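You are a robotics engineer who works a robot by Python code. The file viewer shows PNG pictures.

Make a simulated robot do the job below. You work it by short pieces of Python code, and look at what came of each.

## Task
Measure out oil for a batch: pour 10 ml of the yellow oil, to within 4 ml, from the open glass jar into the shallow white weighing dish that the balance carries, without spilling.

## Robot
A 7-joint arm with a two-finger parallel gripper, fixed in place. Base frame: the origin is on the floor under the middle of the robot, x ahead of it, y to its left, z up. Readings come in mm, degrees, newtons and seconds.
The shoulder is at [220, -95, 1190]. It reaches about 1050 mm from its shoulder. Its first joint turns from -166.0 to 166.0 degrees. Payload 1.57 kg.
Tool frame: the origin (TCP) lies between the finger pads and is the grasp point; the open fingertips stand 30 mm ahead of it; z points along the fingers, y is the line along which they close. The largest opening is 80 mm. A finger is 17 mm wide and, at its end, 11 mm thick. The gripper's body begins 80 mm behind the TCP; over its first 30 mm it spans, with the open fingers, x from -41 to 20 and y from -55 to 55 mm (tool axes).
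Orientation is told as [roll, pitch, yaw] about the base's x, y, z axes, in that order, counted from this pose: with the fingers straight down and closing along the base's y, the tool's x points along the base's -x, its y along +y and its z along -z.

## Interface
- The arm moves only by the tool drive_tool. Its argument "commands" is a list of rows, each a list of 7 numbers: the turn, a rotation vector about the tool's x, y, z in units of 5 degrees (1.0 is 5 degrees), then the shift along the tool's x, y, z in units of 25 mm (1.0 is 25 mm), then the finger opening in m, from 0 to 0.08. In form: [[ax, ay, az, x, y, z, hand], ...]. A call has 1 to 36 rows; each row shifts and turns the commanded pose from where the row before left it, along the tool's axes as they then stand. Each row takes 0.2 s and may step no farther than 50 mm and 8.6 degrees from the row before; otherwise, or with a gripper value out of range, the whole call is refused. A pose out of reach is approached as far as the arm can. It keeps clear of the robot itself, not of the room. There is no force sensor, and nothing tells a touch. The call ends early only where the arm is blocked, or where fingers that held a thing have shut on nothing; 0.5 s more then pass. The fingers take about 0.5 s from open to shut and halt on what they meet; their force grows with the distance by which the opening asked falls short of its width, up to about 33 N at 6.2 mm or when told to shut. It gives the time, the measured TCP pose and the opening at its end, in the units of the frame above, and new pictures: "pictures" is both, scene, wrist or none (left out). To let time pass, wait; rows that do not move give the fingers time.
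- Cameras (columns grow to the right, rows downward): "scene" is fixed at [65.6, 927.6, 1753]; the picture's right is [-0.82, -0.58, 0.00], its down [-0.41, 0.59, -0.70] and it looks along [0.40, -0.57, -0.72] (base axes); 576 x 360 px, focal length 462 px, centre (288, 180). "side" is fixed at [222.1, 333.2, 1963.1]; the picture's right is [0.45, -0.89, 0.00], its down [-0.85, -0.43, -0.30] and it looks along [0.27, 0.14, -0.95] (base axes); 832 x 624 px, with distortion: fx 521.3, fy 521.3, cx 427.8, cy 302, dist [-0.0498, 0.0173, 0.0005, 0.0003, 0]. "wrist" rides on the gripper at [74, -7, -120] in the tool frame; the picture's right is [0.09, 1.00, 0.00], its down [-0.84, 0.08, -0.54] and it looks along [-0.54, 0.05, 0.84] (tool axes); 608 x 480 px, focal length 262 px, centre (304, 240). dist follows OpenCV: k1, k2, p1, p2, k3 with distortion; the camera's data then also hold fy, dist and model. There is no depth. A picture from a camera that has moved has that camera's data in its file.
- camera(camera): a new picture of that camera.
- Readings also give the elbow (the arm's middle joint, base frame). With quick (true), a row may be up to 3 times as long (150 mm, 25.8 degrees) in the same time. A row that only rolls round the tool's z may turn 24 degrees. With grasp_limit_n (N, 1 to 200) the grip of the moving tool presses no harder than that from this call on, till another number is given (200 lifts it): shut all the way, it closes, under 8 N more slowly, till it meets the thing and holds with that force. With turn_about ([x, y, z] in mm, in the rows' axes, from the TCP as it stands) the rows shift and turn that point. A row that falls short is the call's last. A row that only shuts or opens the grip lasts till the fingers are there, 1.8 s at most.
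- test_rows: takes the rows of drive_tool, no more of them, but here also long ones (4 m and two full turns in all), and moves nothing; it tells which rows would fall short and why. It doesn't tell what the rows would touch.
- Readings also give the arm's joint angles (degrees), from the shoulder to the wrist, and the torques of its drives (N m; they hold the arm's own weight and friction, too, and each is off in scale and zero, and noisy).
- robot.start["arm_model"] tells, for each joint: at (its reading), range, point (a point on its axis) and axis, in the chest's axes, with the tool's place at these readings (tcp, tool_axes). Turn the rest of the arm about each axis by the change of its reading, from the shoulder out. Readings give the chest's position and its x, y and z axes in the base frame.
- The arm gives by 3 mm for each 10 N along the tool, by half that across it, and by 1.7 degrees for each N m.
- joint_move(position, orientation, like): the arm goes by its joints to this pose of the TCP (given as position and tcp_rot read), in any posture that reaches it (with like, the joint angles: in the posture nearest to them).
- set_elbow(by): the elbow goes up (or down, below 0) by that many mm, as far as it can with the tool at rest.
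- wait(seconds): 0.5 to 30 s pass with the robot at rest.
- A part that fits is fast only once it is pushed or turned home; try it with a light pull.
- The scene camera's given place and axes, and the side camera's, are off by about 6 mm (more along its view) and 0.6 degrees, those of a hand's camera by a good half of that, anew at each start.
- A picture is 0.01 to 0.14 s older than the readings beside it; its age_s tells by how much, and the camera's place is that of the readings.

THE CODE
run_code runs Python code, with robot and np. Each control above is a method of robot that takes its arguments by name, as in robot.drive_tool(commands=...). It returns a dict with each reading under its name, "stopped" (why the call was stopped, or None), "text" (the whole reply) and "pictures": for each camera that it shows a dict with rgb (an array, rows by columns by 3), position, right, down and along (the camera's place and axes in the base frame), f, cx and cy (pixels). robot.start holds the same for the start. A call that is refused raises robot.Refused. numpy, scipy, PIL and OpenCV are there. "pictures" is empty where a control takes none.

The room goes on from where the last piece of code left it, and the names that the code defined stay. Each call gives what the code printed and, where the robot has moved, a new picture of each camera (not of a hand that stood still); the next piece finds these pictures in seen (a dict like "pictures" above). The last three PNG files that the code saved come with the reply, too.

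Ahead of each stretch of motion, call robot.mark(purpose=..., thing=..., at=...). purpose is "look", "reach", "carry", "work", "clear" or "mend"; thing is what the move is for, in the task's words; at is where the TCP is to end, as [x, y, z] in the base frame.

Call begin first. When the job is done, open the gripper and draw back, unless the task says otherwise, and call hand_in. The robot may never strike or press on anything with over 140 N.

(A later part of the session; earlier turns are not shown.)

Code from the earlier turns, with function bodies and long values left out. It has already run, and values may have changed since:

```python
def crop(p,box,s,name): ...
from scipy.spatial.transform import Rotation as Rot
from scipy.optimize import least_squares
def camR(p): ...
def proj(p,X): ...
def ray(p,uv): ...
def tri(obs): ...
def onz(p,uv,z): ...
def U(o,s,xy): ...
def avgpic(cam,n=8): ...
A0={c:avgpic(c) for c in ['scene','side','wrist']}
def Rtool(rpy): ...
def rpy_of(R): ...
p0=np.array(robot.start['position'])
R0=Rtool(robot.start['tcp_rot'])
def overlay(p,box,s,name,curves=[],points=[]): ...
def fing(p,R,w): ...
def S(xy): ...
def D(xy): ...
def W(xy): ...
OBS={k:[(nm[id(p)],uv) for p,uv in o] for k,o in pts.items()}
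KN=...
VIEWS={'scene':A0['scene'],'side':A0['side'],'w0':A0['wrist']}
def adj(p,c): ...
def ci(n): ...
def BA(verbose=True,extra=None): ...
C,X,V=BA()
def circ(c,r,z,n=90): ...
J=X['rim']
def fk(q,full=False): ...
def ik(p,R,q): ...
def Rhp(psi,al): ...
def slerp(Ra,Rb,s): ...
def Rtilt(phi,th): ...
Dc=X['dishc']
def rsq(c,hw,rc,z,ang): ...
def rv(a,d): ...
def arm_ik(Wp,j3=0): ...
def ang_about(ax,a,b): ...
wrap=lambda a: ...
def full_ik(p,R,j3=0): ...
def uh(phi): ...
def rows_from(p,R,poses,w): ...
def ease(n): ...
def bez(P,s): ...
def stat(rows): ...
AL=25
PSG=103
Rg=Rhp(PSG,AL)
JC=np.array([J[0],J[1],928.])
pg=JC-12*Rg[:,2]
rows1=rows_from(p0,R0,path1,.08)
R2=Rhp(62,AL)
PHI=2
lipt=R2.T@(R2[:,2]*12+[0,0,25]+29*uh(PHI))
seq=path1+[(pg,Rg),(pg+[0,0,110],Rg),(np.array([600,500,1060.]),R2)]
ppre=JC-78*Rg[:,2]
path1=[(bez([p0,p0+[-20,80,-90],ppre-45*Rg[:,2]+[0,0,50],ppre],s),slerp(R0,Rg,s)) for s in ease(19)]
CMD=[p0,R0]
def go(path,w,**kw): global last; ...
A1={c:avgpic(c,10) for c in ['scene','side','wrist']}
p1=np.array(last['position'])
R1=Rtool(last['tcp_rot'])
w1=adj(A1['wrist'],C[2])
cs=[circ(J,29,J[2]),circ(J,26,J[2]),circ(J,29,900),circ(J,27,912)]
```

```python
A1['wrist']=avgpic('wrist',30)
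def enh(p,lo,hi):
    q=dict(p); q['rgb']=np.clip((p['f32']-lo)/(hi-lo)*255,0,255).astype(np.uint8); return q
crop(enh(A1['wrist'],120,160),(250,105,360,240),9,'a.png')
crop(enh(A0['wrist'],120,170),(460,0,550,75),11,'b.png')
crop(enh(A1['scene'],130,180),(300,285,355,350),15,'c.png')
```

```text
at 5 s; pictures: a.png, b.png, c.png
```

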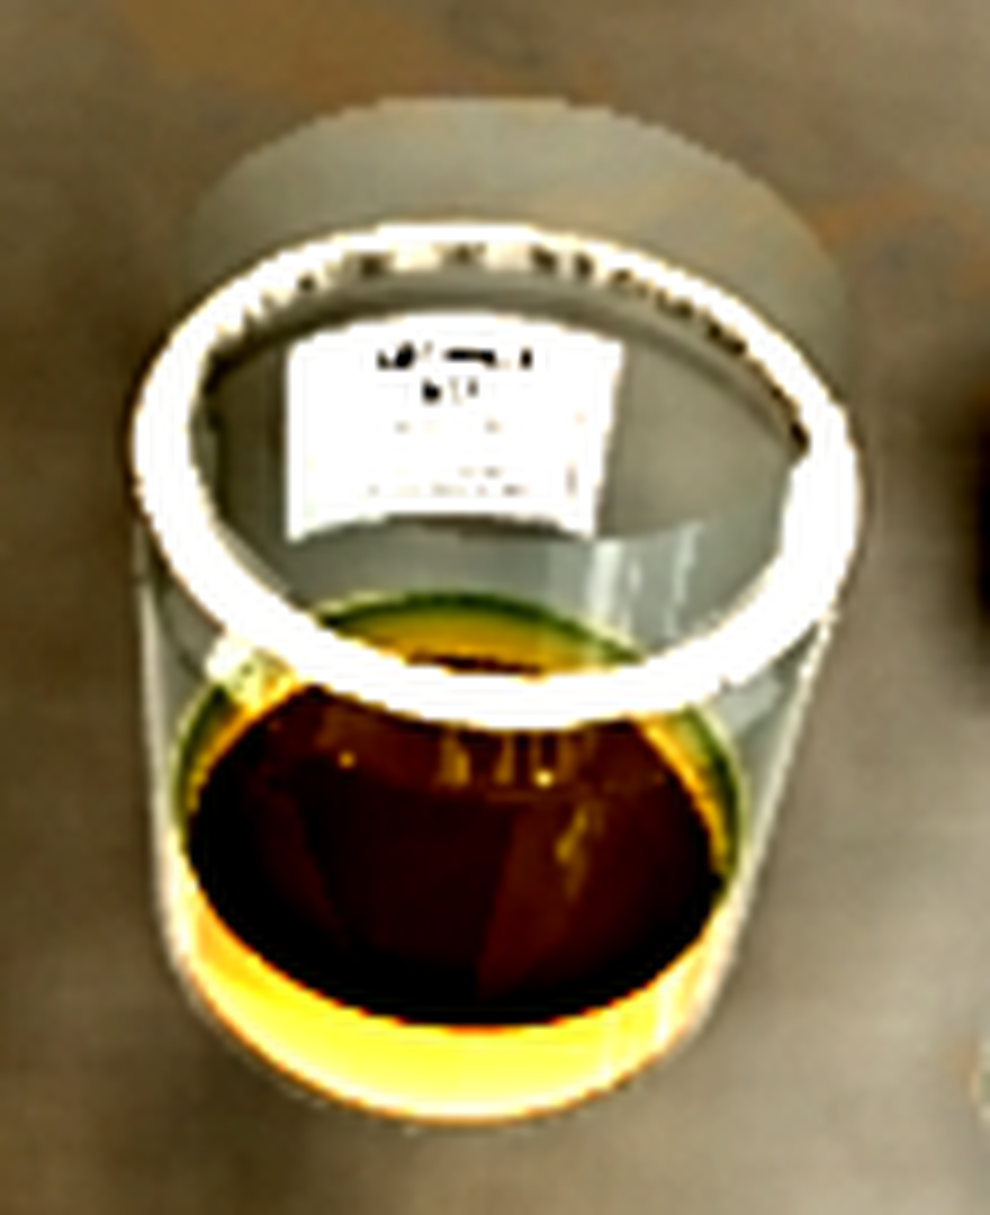

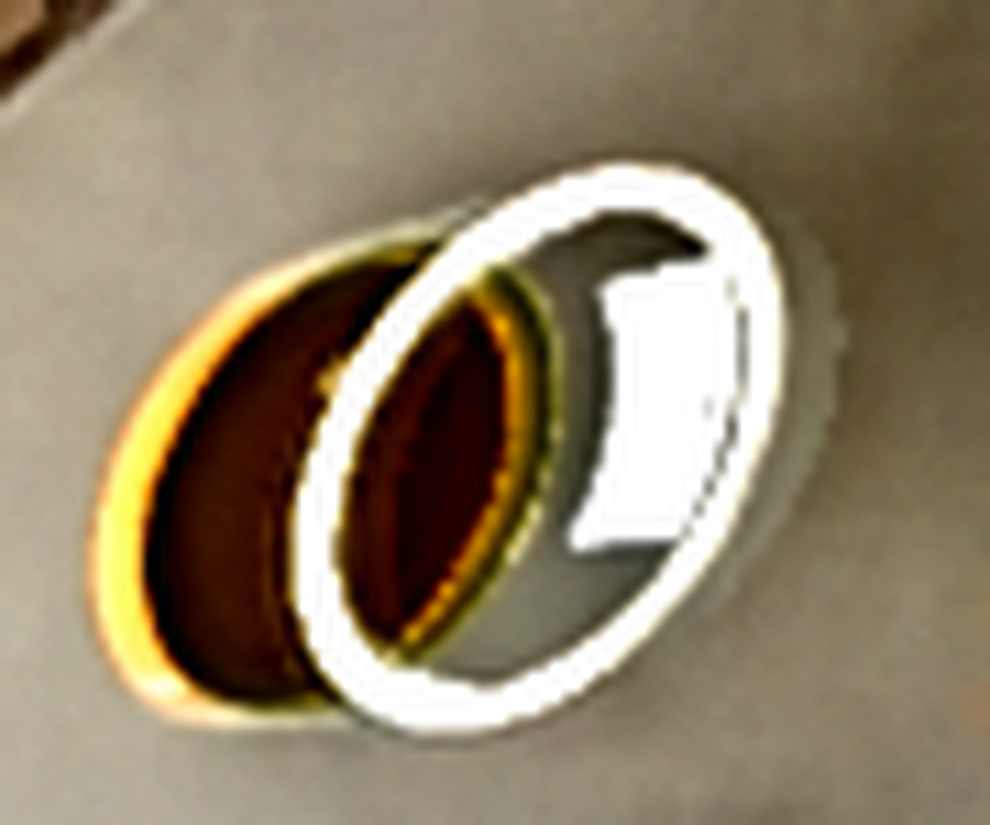

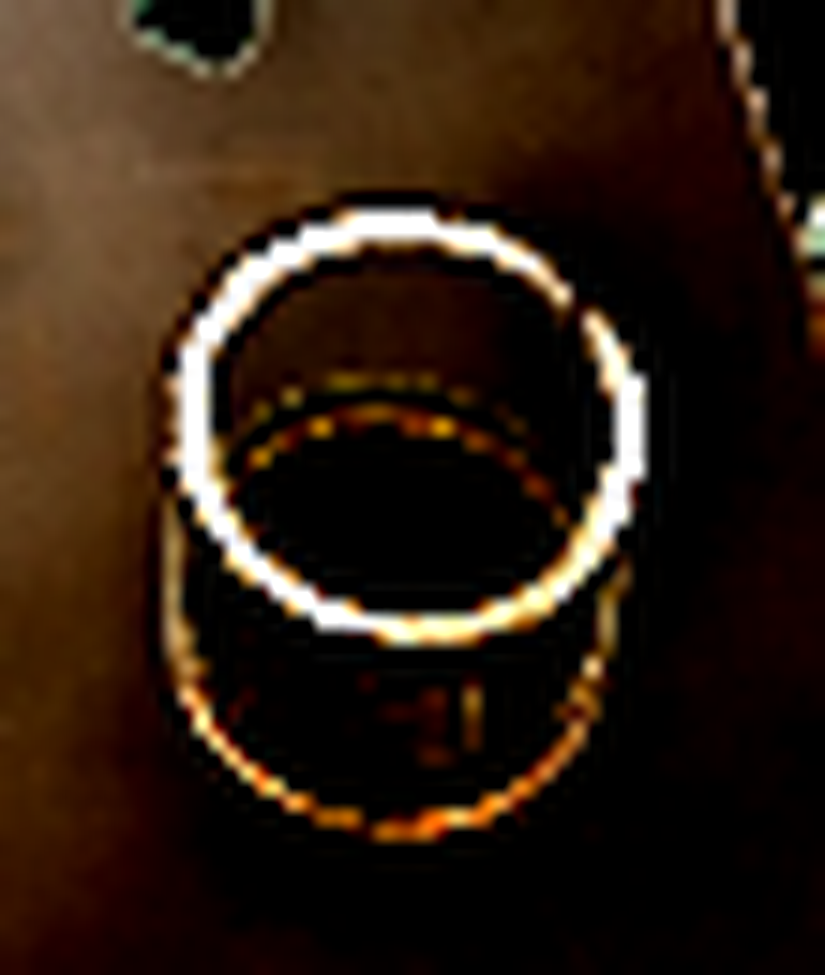

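```python
VIEWS['w1']=A1['wrist']
def W1(xy): return ('w1',U((290,10),5,xy))
def L(view,o,s,pl): return [(view,U(o,s,xy)) for xy in pl]
CIR={
'ring':(L('w1',(250,105),9,[(160,445),(460,245),(833,497),(530,703),(260,625),(745,645),(250,300),(700,305)])
   +L('scene',(300,290),16,[(425,163),(198,370),(440,596),(672,400),(265,222),(600,235),(610,535),(270,530)])
   +L('side',(315,372),16,[(410,182),(175,425),(400,642),(625,410),(245,250),(565,255),(560,575),(235,585)])
   +L('w0',(460,5),13,[(740,158),(900,330),(540,765),(372,570),(510,265),(790,620)]),[*J[:2],957,27]),
'lid':(L('w1',(290,10),5,[(393,738),(500,669),(680,800),(572,869),(430,686),(620,715),(450,830),(650,850)]),[340,619,912,28]),
'lid2':(L('w1',(290,10),5,[(1133,255),(1200,225),(1375,315),(1305,347),(1300,252),(1200,322)]),[466,765,962,25]),
'lid3':(L('w1',(290,10),5,[(875,113),(950,86),(1099,165),(1020,194),(1030,103),(930,170)]),[420,820,962,25]),
}
OBS.pop('rim',None); OBS['lid3']=[D((196,474))]
OBS['spat']=[D((189,834)),W1((72,412))]
overlay(adj(A1['scene'],C[0]),(300,230,390,320),10,'a.png',fing(p1,R1,80))
overlay(adj(A1['side'],C[1]),(340,365,430,450),10,'b.png',fing(p1,R1,80));
```

```text
at 5 s; pictures: a.png, b.png
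```

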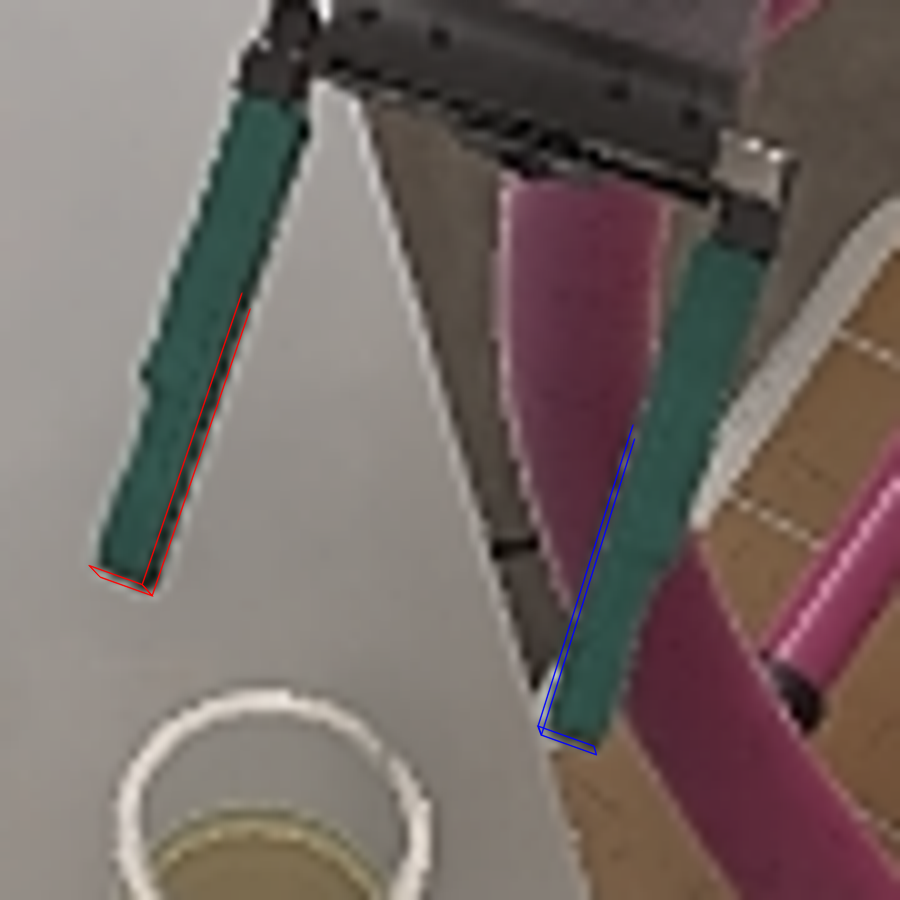

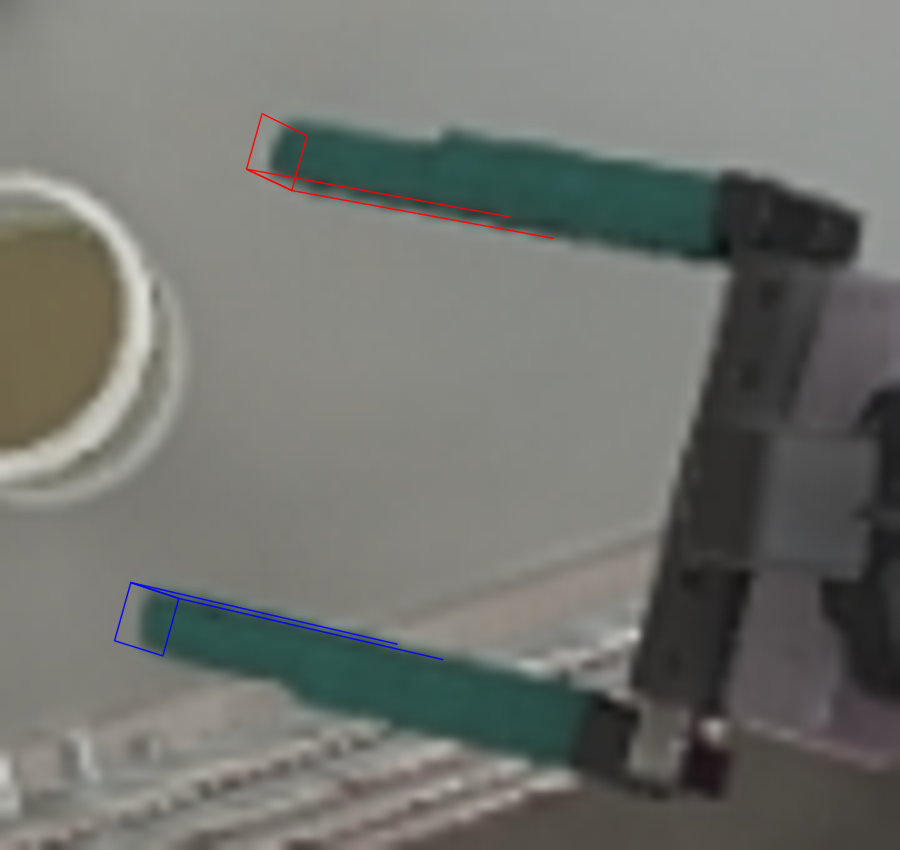

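```python
CT=np.array([74,-7,-120.]); MT=(camR(A1['wrist'])@R1+camR(A0['wrist'])@R0)/2; u,s_,vt=np.linalg.svd(MT); MT=u@vt
def stop_pose(rd,wp):
    R=Rtool(rd['tcp_rot']); Rc=camR(wp).T@MT; R=slerp(R,Rc,.5)
    return (np.array(rd['position'])+wp['position']-R@CT+fk(np.array(rd['joint angles']))[0])/3,R
STOP={'w0':stop_pose(robot.start,A0['wrist']),'w1':stop_pose(last,A1['wrist'])}
def wcam(p,R,pic,c):
    q=dict(pic); q['position']=p+R@CT; q['right'],q['down'],q['along']=MT@R.T; return adj(q,c)
KT=[('w0',n,R0.T@(Xk-p0),uv) for n,Xk,uv in KN]
KT+=[('w1','scene',np.array([0,44,30.]),U((300,230),10,(128,580))),('w1','scene',np.array([0,-44,30.]),U((300,230),10,(571,737))),
     ('w1','side',np.array([7.5,44,30.]),U((340,365),10,(273,152))),('w1','side',np.array([7.5,-44,30.]),U((340,365),10,(141,612)))]
def cdist(p,c,uv):
    o,d=ray(p,uv); P=o+d*(c[2]-o[2])/d[2]; v=P[:2]-c[:2]; v/=np.linalg.norm(v)
    Q=np.r_[c[:2]+c[3]*v,c[2]]; a,b=proj(p,[Q,Q+[-v[1]*.1,v[0]*.1,0]]); t=(b-a)/np.linalg.norm(b-a); e=uv-a
    return t[0]*e[1]-t[1]*e[0]
X['lid3']=np.array([420,820,962.]); X['spat']=onz(V['side'],OBS['spat'][0][1],905)
def BA2():
    keys=list(dict.fromkeys(list(OBS)+list(CIR))); st=list(STOP); ck=list(CIR)
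    X0=[X[k] if k in X else np.array(CIR[k][1][:3]) if k in CIR else tri([(VIEWS[n],uv) for n,uv in OBS[k]])[0] for k in keys]
    n1=18+6*len(st); n2=n1+3*len(keys)
    def unpack(x):
        C=x[:18].reshape(3,6); E=x[18:n1].reshape(-1,6); Xs=dict(zip(keys,x[n1:n2].reshape(-1,3))); rr=dict(zip(ck,x[n2:]))
        T={n:(STOP[n][0]+e[:3],Rot.from_rotvec(np.radians(e[3:])).as_matrix()@STOP[n][1]) for n,e in zip(st,E)}
        V={n:(wcam(*T[n],p,C[2]) if n in T else adj(p,C[ci(n)])) for n,p in VIEWS.items()}
        return C,E,Xs,rr,T,V
    def res(x):
        C,E,Xs,rr,T,V=unpack(x)
        r=[(C[0]/[4,4,7,.4,.4,.4]),(C[1]/[4,4,7,.4,.4,.4]),(C[2]/[2,2,3,.25,.25,.25]),(E/[.8,.8,.8,.1,.1,.1]).ravel()]
        for k in OBS:
            for n,uv in OBS[k]: r.append((proj(V[n],Xs[k])[0]-uv)/.4)
        for k in CIR: r.append([cdist(V[n],np.r_[Xs[k],rr[k]],uv)/.5 for n,uv in CIR[k][0]])
        for s,n,t,uv in KT: r.append((proj(V[n],T[s][0]+T[s][1]@t)[0]-uv)/.7)
        return np.concatenate(r)
    s=least_squares(res,np.r_[np.zeros(n1),np.ravel(X0),[CIR[k][1][3] for k in ck]],loss='soft_l1',f_scale=2,max_nfev=15)
    C,E,Xs,rr,T,V=unpack(s.x); print(C,E,s.cost,rr,sep='\n')
    for k in keys: print(k,Xs[k],np.ravel([proj(V[n],Xs[k])[0]-uv for n,uv in OBS.get(k,[])]))
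    for k in CIR: print(k,np.array([cdist(V[n],np.r_[Xs[k],rr[k]],uv) for n,uv in CIR[k][0]]))
    print(np.ravel([proj(V[n],T[s][0]+T[s][1]@t)[0]-uv for s,n,t,uv in KT]))
    return C,Xs,V,T,rr
C,X,V,T,rr=BA2()
J=X['ring']; print(T['w1'][0],STOP['w1'][0])
def fitc(p,uvs,z,r,c=None):
    c=J if c is None else c
    s=least_squares(lambda x:[cdist(p,np.r_[c[:2],x],uv) for uv in uvs],[z,r]); return s.x,s.fun
for nme,pl,z in [('neck',[(490,96),(390,100),(290,135),(220,185),(187,240),(580,105),(680,140),(770,200),(825,265),(848,320),(640,539),(600,540),(700,522)],970),
  ('oil',[(176,790),(440,592),(744,820),(480,1027),(250,945),(660,970),(330,610),(600,637)],915)]:
    print(nme,*fitc(V['w1'],[U((250,105),9,q) for q in pl],z,26))
```

```text
[[-3.15 -0.92  3.33  0.05  0.51 -0.02]
 [ 1.28 -0.49  8.86 -0.14  0.36 -0.18]
 [ 0.54  0.42 -4.08  0.1  -0.29  0.14]]
[[-0.23  0.67  0.08 -0.    0.03  0.01]
 [ 0.03 -0.68  0.02 -0.04 -0.03 -0.02]]
38.376431926521235
{'ring': np.float64(27.027416836438835), 'lid': np.float64(28.52300128159835), 'lid2': np.float64(25.958984277717107), 'lid3': np.float64(27.725709886935103)}
lid [338.7  620.72 913.05] [ 0.34  0.26 -0.47  0.36 -0.45  0.16]
green [856.85 499.82 966.24] [ 0.22  0.31  0.16 -0.1   0.12  0.21]
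tare [712.39 377.06 956.42] [-0.27 -0.21 -0.16  0.16 -0.14 -0.08]
lcdTR [705.23 408.53 959.63] [-0.2  -0.32 -0.09 -0.06 -0.05 -0.4 ]
lcdBR [689.42 392.73 951.36] [ 0.19  0.26  0.01  0.04 -0.01  0.36]
on [619.35 470.67 956.24] [ 0.01  0.    0.   -0.01]
dishc [754.71 511.45 997.82] [ 0.13  0.07  0.   -0.14]
panc [754.28 511.76 973.88] [ 0.27  0.13  0.   -0.28]
screw [323.65 183.26 997.2 ] [-0.18 -0.06 -0.15  0.01]
lid2 [464.51 765.94 965.88] [-0.32 -0.23  0.08 -0.01 -0.11 -0.25]
tray1 [854.09 629.78 963.33] [-0.06 -0.04  0.    0.07]
tray2 [629.04 858.57 962.09] [ 0.03  0.06  0.24 -0.16  0.13 -0.14]
hp2 [936.99 275.39 997.7 ] [-0.21 -0.12 -0.    0.19]
lid3 [414.34 820.13 964.69] [-0.18  0.19]
spat [216.07 722.05 903.32] [-0.02  0.1   0.06 -0.  ]
ring [259.67 545.8  957.32] []
ring [-0.23 -0.23  0.11 -0.47  0.1  -0.26 -0.11  0.14  0.32  0.22  0.13  0.42  0.2   0.29  0.32  0.29  0.19 -0.01  0.03 -0.15  0.25 -0.29  0.28  0.4
 -0.34 -0.35 -0.11  0.17  0.38 -0.21]
lid [ 0.33  0.18  0.37 -0.3  -0.15 -0.92  0.14 -0.1 ]
lid2 [-0.73  0.34 -0.29  0.25  0.65  1.46]
lid3 [-0.49  1.17 -0.88  0.46  1.79  1.  ]
[ 0.3   0.3   0.29 -0.17 -0.82 -0.17 -0.09 -0.33  0.07  0.2  -0.36  0.06  0.78 -0.77  0.24 -0.05  0.29  0.02 -0.9  -0.3  -0.12  0.24  0.38 -0.36]
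[276.04 476.02 963.59] [276.01 476.7  963.57]
neck [971.79  25.5 ] [ 0.22  0.49  0.07 -0.02 -0.4   0.43  0.12 -0.32 -0.42 -0.23  0.39 -0.11  0.24]
oil [917.16  26.79] [-0.26  0.25  0.46  0.11 -0.08 -0.1   0.07 -0.47]
at 5 s; pictures: none, as the robot has not moved
```

```python
w1=V['w1']
cs=[circ(J,25.5,971.8),circ(J,26.8,917.2),circ(J,26.8,906),circ(J,29,945),circ(J,29,906)]
overlay(enh(w1,95,200),(250,105,360,240),9,'a.png',cs)
crop(enh(w1,95,200),(255,160,350,240),13,'b.png')
for uv in [(136,590),(158,900),(837,620),(748,920)]:
    o,d=ray(w1,U((250,105),9,uv)); n=np.cross(d,[0,0,1]); n/=np.linalg.norm(n); print((J-o)@n)
```

```text
29.260240206198734
28.669317967214017
-29.571640571308585
-29.36584560454646
at 5 s; pictures: a.png, b.png
```

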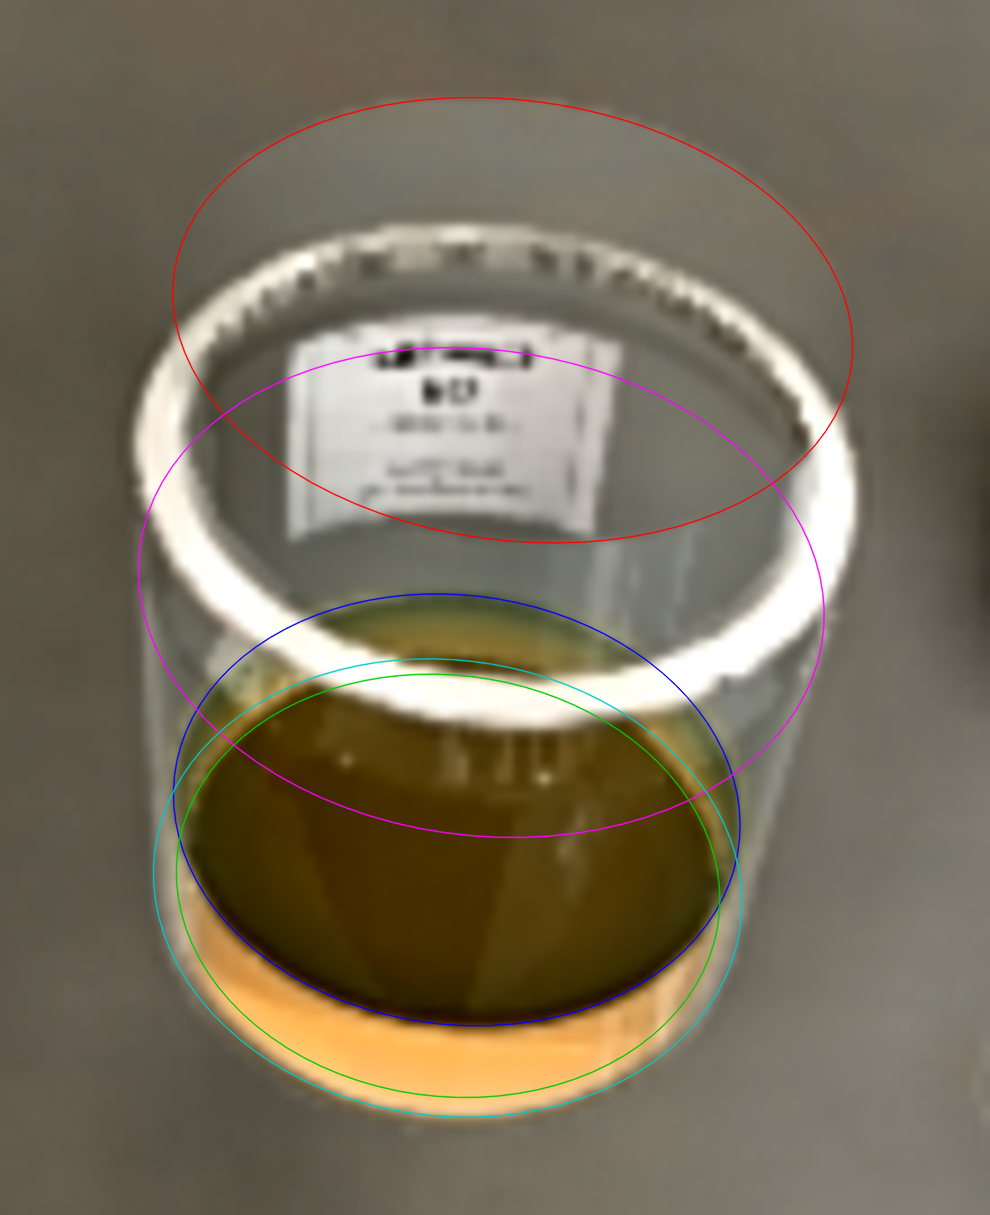

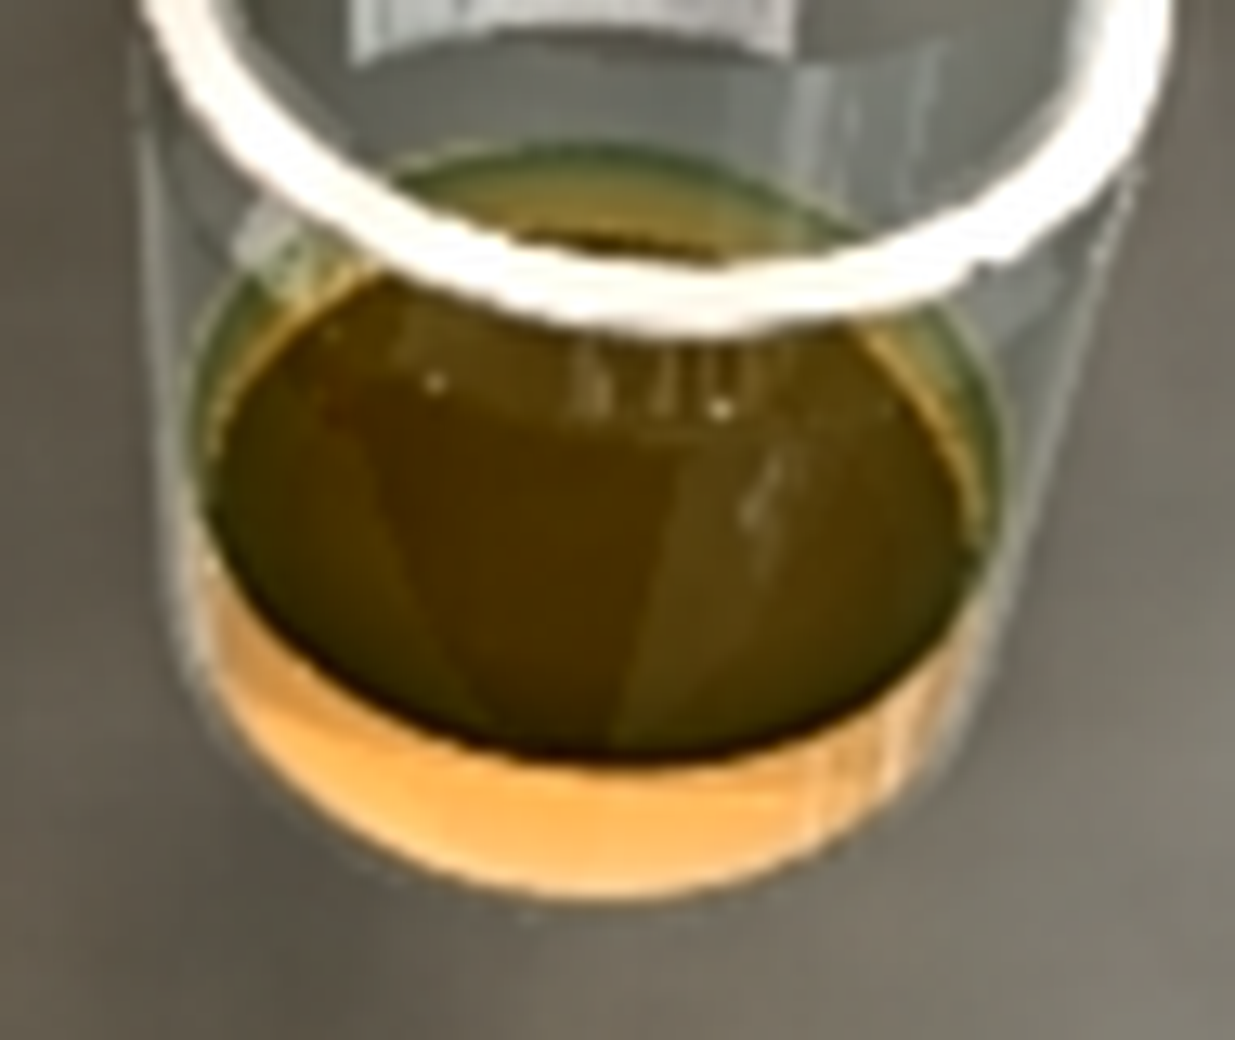

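```python
CMD[0]=T['w1'][0].copy()
JC=np.array([J[0],J[1],930.]); pg=JC-13*Rg[:,2]
robot.mark(purpose='reach',thing='open glass jar',at=[float(v) for v in pg])
a=CMD[0].copy(); path=[(a+(pg-a)*s,Rg) for s in ease(6)]+[(pg,Rg)]
go(path,[.08]*6+[0.],grasp_limit_n=22);
A2=avgpic('wrist',20); rd2=last
crop(enh(A2,70,210),(230,130,380,310),7,'a.png')
```

```text
7 max deg 1.115385094334817e-14 max mm 15.925865370112751
clock: 8.1
position: [262.7, 534.9, 936.1]
tcp_rot: [0.5, 65.0, -76.5]
gripper_width: 57.5
joint angles: [-65.8, 55.2, 14.6, 122.5, 137.9, 66.6, -29.0]
joint torques: [-0.25, -24.65, 3.37, -2.23, -0.02, 0.59, 0.12]
elbow: [365.2, 252.5, 1402.7]
joints allow a turn about the tool's z of: [260.0, -200.0]
chest position: [221.5, 0.9, 1189.4]
chest axes: [[1.0, 0.0, -0.0007], [0.0, 1.0, -0.0007], [0.0007, 0.0007, 1.0]]
cmd [262.32 534.32 935.49] err [0.38 0.58 0.61] [ 0.05 -0.21  0.05]
at 8 s; pictures: scene, wrist, side, a.png
```

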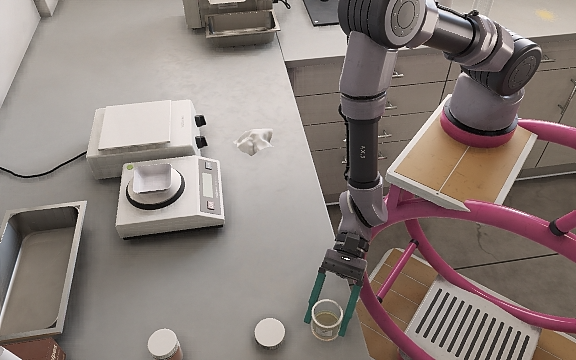

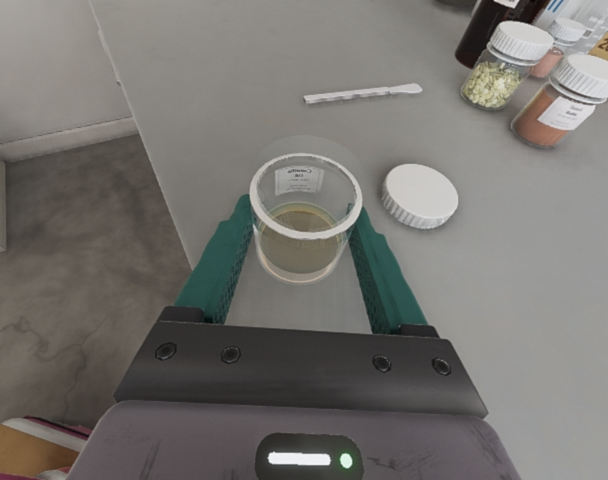

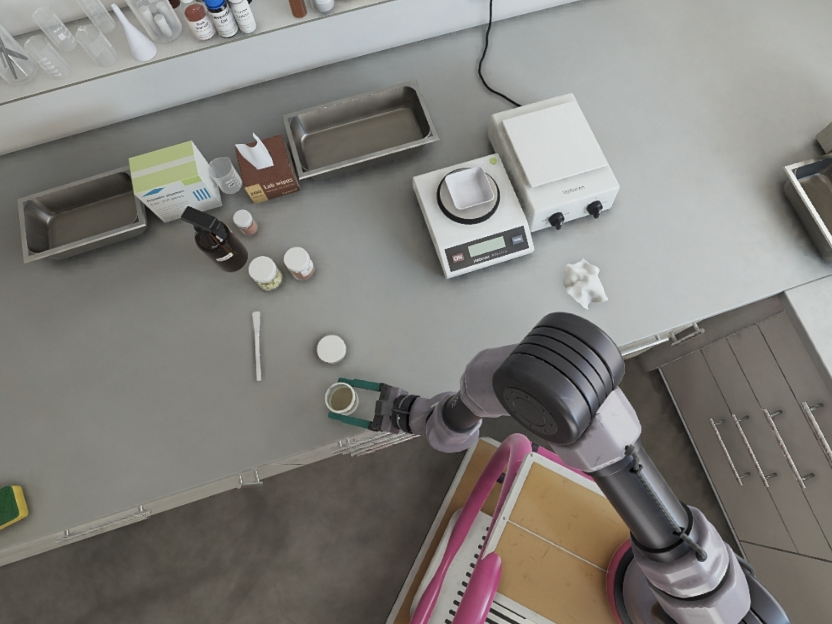

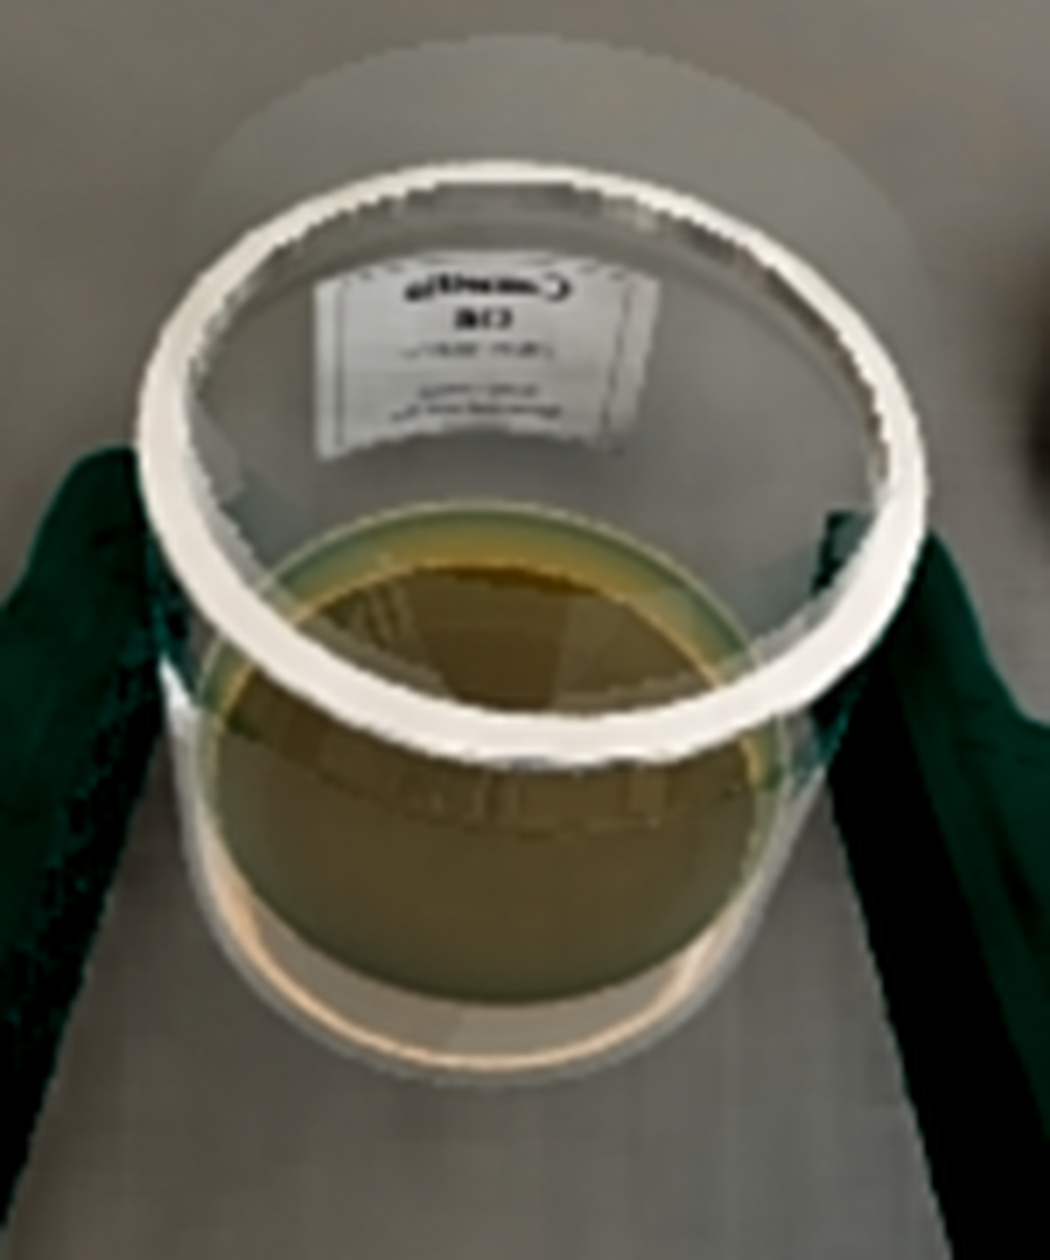

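```python
p2,Rr2=stop_pose(rd2,A2); print(p2,np.degrees(Rot.from_matrix(Rr2@Rg.T).as_rotvec()))
w2=wcam(pg,Rg,A2,C[2])
O=(230,130)
ring=[U(O,7,q) for q in [(163,440),(500,172),(908,490),(545,738),(290,662),(790,680),(280,238),(770,258)]]
neck=[U(O,7,q) for q in [(520,34),(400,50),(280,105),(205,180),(650,50),(780,108),(880,195),(925,280),(600,574)]]
oil=[U(O,7,q) for q in [(480,502),(350,535),(197,740),(260,925),(510,1004),(700,925),(787,760),(680,575)]]
def f(x):
    c=x[:3]
    return [cdist(w2,np.r_[c,27.03],u) for u in ring]+[cdist(w2,np.r_[c[:2],x[3:5]],u) for u in neck]+[cdist(w2,np.r_[c[:2],x[5:7]],u) for u in oil]
s=least_squares(f,[*J,972,25.5,917,27]); print(s.x,s.fun,J)
J2=s.x[:3]
cs=[circ(J2,s.x[4],s.x[3]),circ(J2,s.x[6],s.x[5]),circ(J2,26.8,904),circ(J2,29.2,949),circ(J2,29.2,904)]
overlay(enh(w2,70,210),(230,130,380,310),7,'a.png',cs)
def mkgrid(rb=27,rn=23.3,zb=3,z1=48,z2=55,H=71):
    g=np.arange(-28,28,.25)+.125; zz=np.arange(zb,H,.25)+.125; Xg,Zg=np.meshgrid(g,zz)
    r=np.interp(Zg,[zb,zb+2,z1,z2,H],[rb-2,rb,rb,rn,rn]); return Xg,Zg,2*np.sqrt(np.clip(r*r-Xg*Xg,0,None))*.0625/1000,rn,H
G=mkgrid()
def Vret(th,head=0,G=G):
    Xg,Zg,Wg,rn,H=G; t=np.radians(th); return Wg[(Zg-H)*np.cos(t)-(Xg-rn)*np.sin(t)<head].sum()
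print('V0',G[2][G[1]<16.4].sum())
for th in range(64,88,2): print(th,round(Vret(th),1),round(Vret(th,1),1),round(Vret(th,2),1))
```

```text
[261.91 534.47 935.55] [ 0.02 -0.2   0.07]
[259.71 545.84 957.55 972.2   24.74 916.54  27.01] [-0.53  0.49  0.45 -0.46  0.53  0.15 -0.42 -0.17  0.19 -0.18 -0.52 -0.11  0.39 -0.07  0.04  0.29  0.04  0.75 -0.45 -0.31  2.14 -0.34 -1.76  0.22
 -0.15] [259.67 545.8  957.32]
V0 30.58810954520902
64 52.3 55.7 59.2
66 47.4 50.7 54.1
68 42.6 45.8 49.1
70 37.9 41.1 44.3
72 33.5 36.5 39.7
74 29.2 32.2 35.2
76 25.2 27.9 30.9
78 21.3 24.0 26.8
80 17.6 20.2 22.9
82 14.2 16.6 19.2
84 11.0 13.2 15.7
86 8.1 10.1 12.4
at 8 s; pictures: a.png
```

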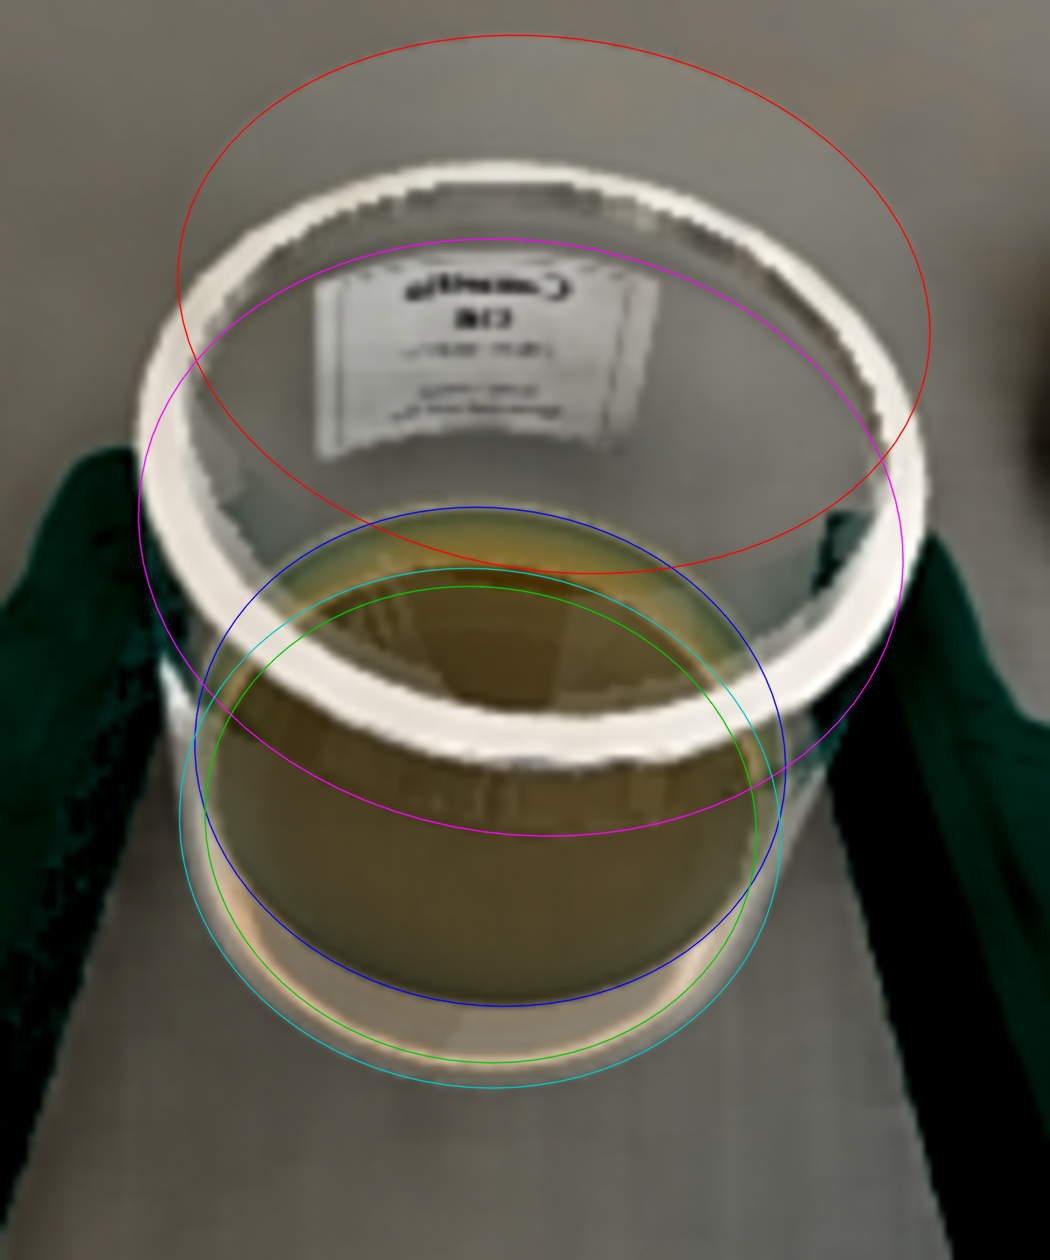

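```python
Dc=X['dishc'].copy(); print(Dc)
JB=Rg.T@(np.r_[J2[:2],901.]-pg)     # jar base centre, tool frame
PSD=62; PHI=2; R2=Rhp(PSD,AL)
JA=R2.T@np.c_[uh(PHI),uh(PHI+90),[0,0,1]]   # jar axes (pour side, across, up) in tool frame
jt=lambda v: JB+np.array(v,float)@JA.T
LIP=jt([25,0,71]); MID=jt([0,0,29])
jarpts=np.vstack([jt(circ([0,0],r,h,37)) for r,h in [(27,0),(29.3,3),(29.3,25),(29.3,48),(28.5,56),(25.3,71)]])
fpts=np.array([[x,sg*y,z] for sg in (1,-1) for x in (-8.5,8.5) for y,z in [(29,30),(40,30),(40,-8),(46,-9),(46,-70)]])
bpts=np.array([[x,y,z] for x in (-41,25) for y in (-58,58) for z in (-75,-110)])
def pour_pose(th,dz=0,fw=10):
    R=Rtilt(PHI,th)@R2; low=((np.vstack([jarpts,fpts])-LIP)@R.T)[:,2].min()
    lip=np.array([Dc[0],Dc[1],Dc[2]+6-low+dz])+fw*uh(PHI); return lip-R@LIP,R
for th in (55,60,70,75,80,84):
    p,R=pour_pose(th); print(th,p.round(0),'lip',(p+R@LIP).round(0),[ (p+q@R.T)[np.argmin((q@R.T)[:,2])].round(0) for q in (jarpts,fpts,bpts)],full_ik(p,R)[0].round(0))
sm=lambda t:(lambda u:u*u*(3-2*u))(np.clip(t,0,1))
pe,Re=pour_pose(60,12,5); me=pe+Re@MID; ms=pg+Rg@MID
path3=[]
for i in range(1,31):
    m=bez([ms,ms+[0,0,150],me+[-230,0,35],me],sm(i/27)); R=Rtilt(PHI,60*sm((i-14)/16))@Rhp(PSG+(PSD-PSG)*sm((i-2)/20),AL)
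    path3.append((m-R@MID,R))
for p,R in path3[1::2]:
    q=p+np.vstack([jarpts,fpts,bpts])@R.T; print(p.round(0),q[np.argmin(q[:,2])].round(0),full_ik(p,R,10)[0].round(0))
rows=rows_from(pg,Rg,path3+[pour_pose(t) for t in (66,72,78,84)],0); stat(rows); print(robot.test_rows(commands=rows)['text'])
```

```text
[754.71 511.45 997.82]
55 [ 717.  500. 1054.] lip [ 765.  512. 1049.] [array([ 712.,  510., 1007.]), array([ 727.,  501., 1004.]), array([ 721.,  397., 1044.])] [-39.  51.   0.  82.  63.  52. 113.]
60 [ 718.  500. 1054.] lip [ 765.  512. 1046.] [array([ 708.,  510., 1008.]), array([ 724.,  501., 1004.]), array([ 721.,  397., 1045.])] [-38.  53.   0.  80.  59.  56. 118.]
70 [ 720.  500. 1054.] lip [ 765.  512. 1038.] [array([ 702.,  510., 1011.]), array([ 717.,  500., 1004.]), array([ 721.,  397., 1045.])] [-37.  56.   0.  75.  53.  66. 126.]
75 [ 722.  500. 1054.] lip [ 765.  512. 1034.] [array([ 700.,  510., 1012.]), array([ 714.,  500., 1004.]), array([ 722.,  397., 1045.])] [-36.  57.   0.  72.  51.  70. 129.]
80 [ 724.  500. 1054.] lip [ 765.  512. 1030.] [array([ 699.,  509., 1014.]), array([ 727.,  507., 1004.]), array([ 784.,  423., 1042.])] [-36.  59.   0.  69.  49.  75. 132.]
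84 [ 726.  500. 1054.] lip [ 765.  512. 1027.] [array([ 698.,  509., 1016.]), array([ 726.,  507., 1004.]), array([ 785.,  424., 1038.])] [-35.  61.   0.  66.  47.  79. 134.]
[262. 534. 942.] [280. 564. 908.] [-70.  54.  10. 123. 137.  68. -25.]
[264. 534. 961.] [282. 563. 926.] [-70.  51.  10. 124. 138.  67. -24.]
[272. 533. 986.] [291. 561. 951.] [-70.  47.  10. 126. 143.  65. -23.]
[ 288.  530. 1013.] [310. 557. 979.] [-70.  43.  10. 127. 148.  63. -22.]
[ 317.  526. 1038.] [ 341.  551. 1004.] [-69.  40.  10. 128. 154.  60. -21.]
[ 358.  521. 1058.] [ 385.  543. 1024.] [-66.  37.  10. 129. 158.  58. -20.]
[ 410.  515. 1072.] [ 439.  534. 1037.] [-62.  35.  10. 128. 162.  55. -20.]
[ 471.  510. 1079.] [ 500.  521. 1043.] [-57.  35.  10. 125. 162.  50. -15.]
[ 534.  505. 1081.] [ 559.  519. 1041.] [-51.  36.  10. 120. 157.  41.  -2.]
[ 594.  502. 1078.] [ 614.  514. 1035.] [-45.  38.  10. 112. 142.  31.  23.]
[ 647.  500. 1074.] [ 658.  511. 1028.] [-39.  41.  10. 103. 109.  27.  62.]
[ 687.  500. 1070.] [ 689.  510. 1022.] [-36.  45.  10.  94.  78.  33.  96.]
[ 709.  500. 1067.] [ 723.  501. 1018.] [-33.  49.  10.  86.  61.  42. 113.]
[ 713.  500. 1066.] [ 720.  500. 1016.] [-32.  51.  10.  82.  55.  48. 120.]
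[ 713.  500. 1066.] [ 719.  500. 1016.] [-32.  52.  10.  81.  53.  50. 123.]
34 max deg 6.000000000000025 max mm 31.637103843981667
every row is in reach
at 8 s; pictures: scene, wrist, side
```

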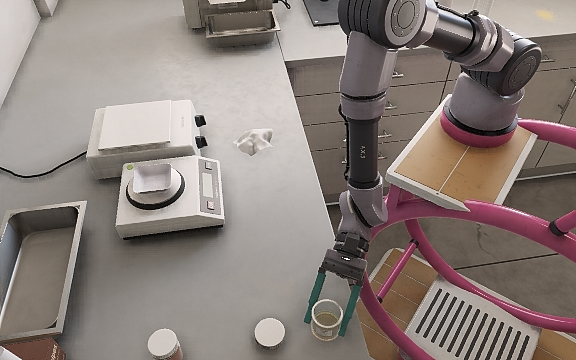

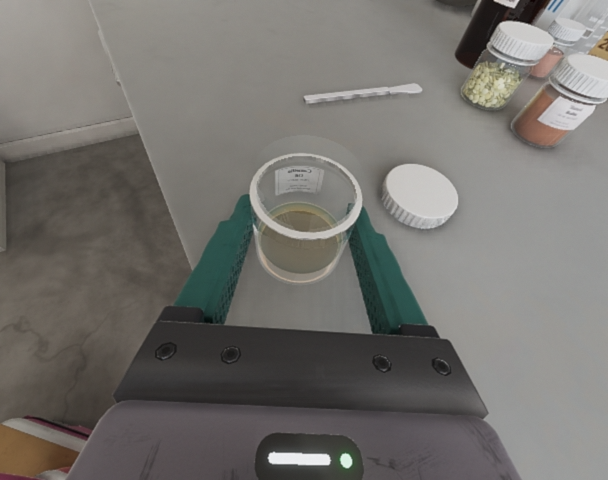

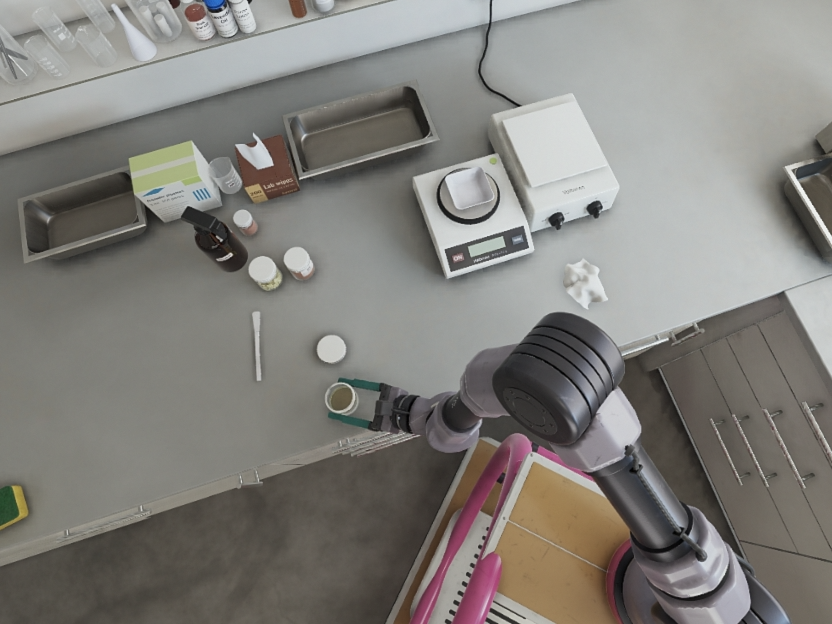

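```python
path3=[]
for i in range(1,31):
    m=bez([ms,ms+[0,0,150],me+[-230,0,35],me],sm(i/27)); R=Rtilt(PHI,60*sm((i-15)/15))@Rhp(PSG+(PSD-PSG)*sm((i-6)/21),AL)
    path3.append((m-R@MID,R))
Q=np.array([full_ik(p,R,10)[0] for p,R in path3]); print(Q.min(0),Q.max(0),np.abs(np.diff(Q,axis=0)).max(0))
t=robot.test_rows(commands=rows_from(pg,Rg,path3+[pour_pose(t) for t in (66,72,78,84)],0))['text']; print(t)
assert 'every row' in t
robot.mark(purpose='carry',thing='open glass jar',at=[float(v) for v in pe])
go(path3,0.); rd3=last
A3={c:avgpic(c,15) for c in ['scene','side','wrist']}
crop(A3['wrist'],(220,90,520,330),5,'a.png')
crop(A3['side'],(420,140,600,290),6,'b.png')
crop(A3['scene'],(100,90,260,240),6,'c.png')
```

```text
[-69.58  36.06  10.    80.89  52.79  32.92 -25.2 ] [-32.25  54.34  10.   126.53 137.81  68.28 122.78] [ 2.53  1.9   0.    4.53 12.65  3.68 17.31]
every row is in reach
30 max deg 6.306435472139755 max mm 31.403142891687185
clock: 15.2
position: [713.1, 499.3, 1067.3]
tcp_rot: [-51.4, 15.8, -156.0]
gripper_width: 57.4
joint angles: [-28.4, 51.9, 16.4, 81.7, 49.4, 46.3, 125.4]
joint torques: [-0.13, -30.08, 3.99, -8.27, 0.61, 0.45, 0.1]
elbow: [537.1, 89.6, 1429.7]
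joints allow a turn about the tool's z of: [50.0, -360.0]
chest position: [221.9, 0.6, 1189.3]
chest axes: [[1.0, 0.0, -0.0011], [0.0, 1.0, -0.0004], [0.0011, 0.0004, 1.0]]
cmd [ 713.01  499.78 1066.23] err [ 0.09 -0.48  1.07] [ 0.26 -0.02 -0.28]
at 16 s; pictures: scene, wrist, side, a.png, b.png, c.png
```

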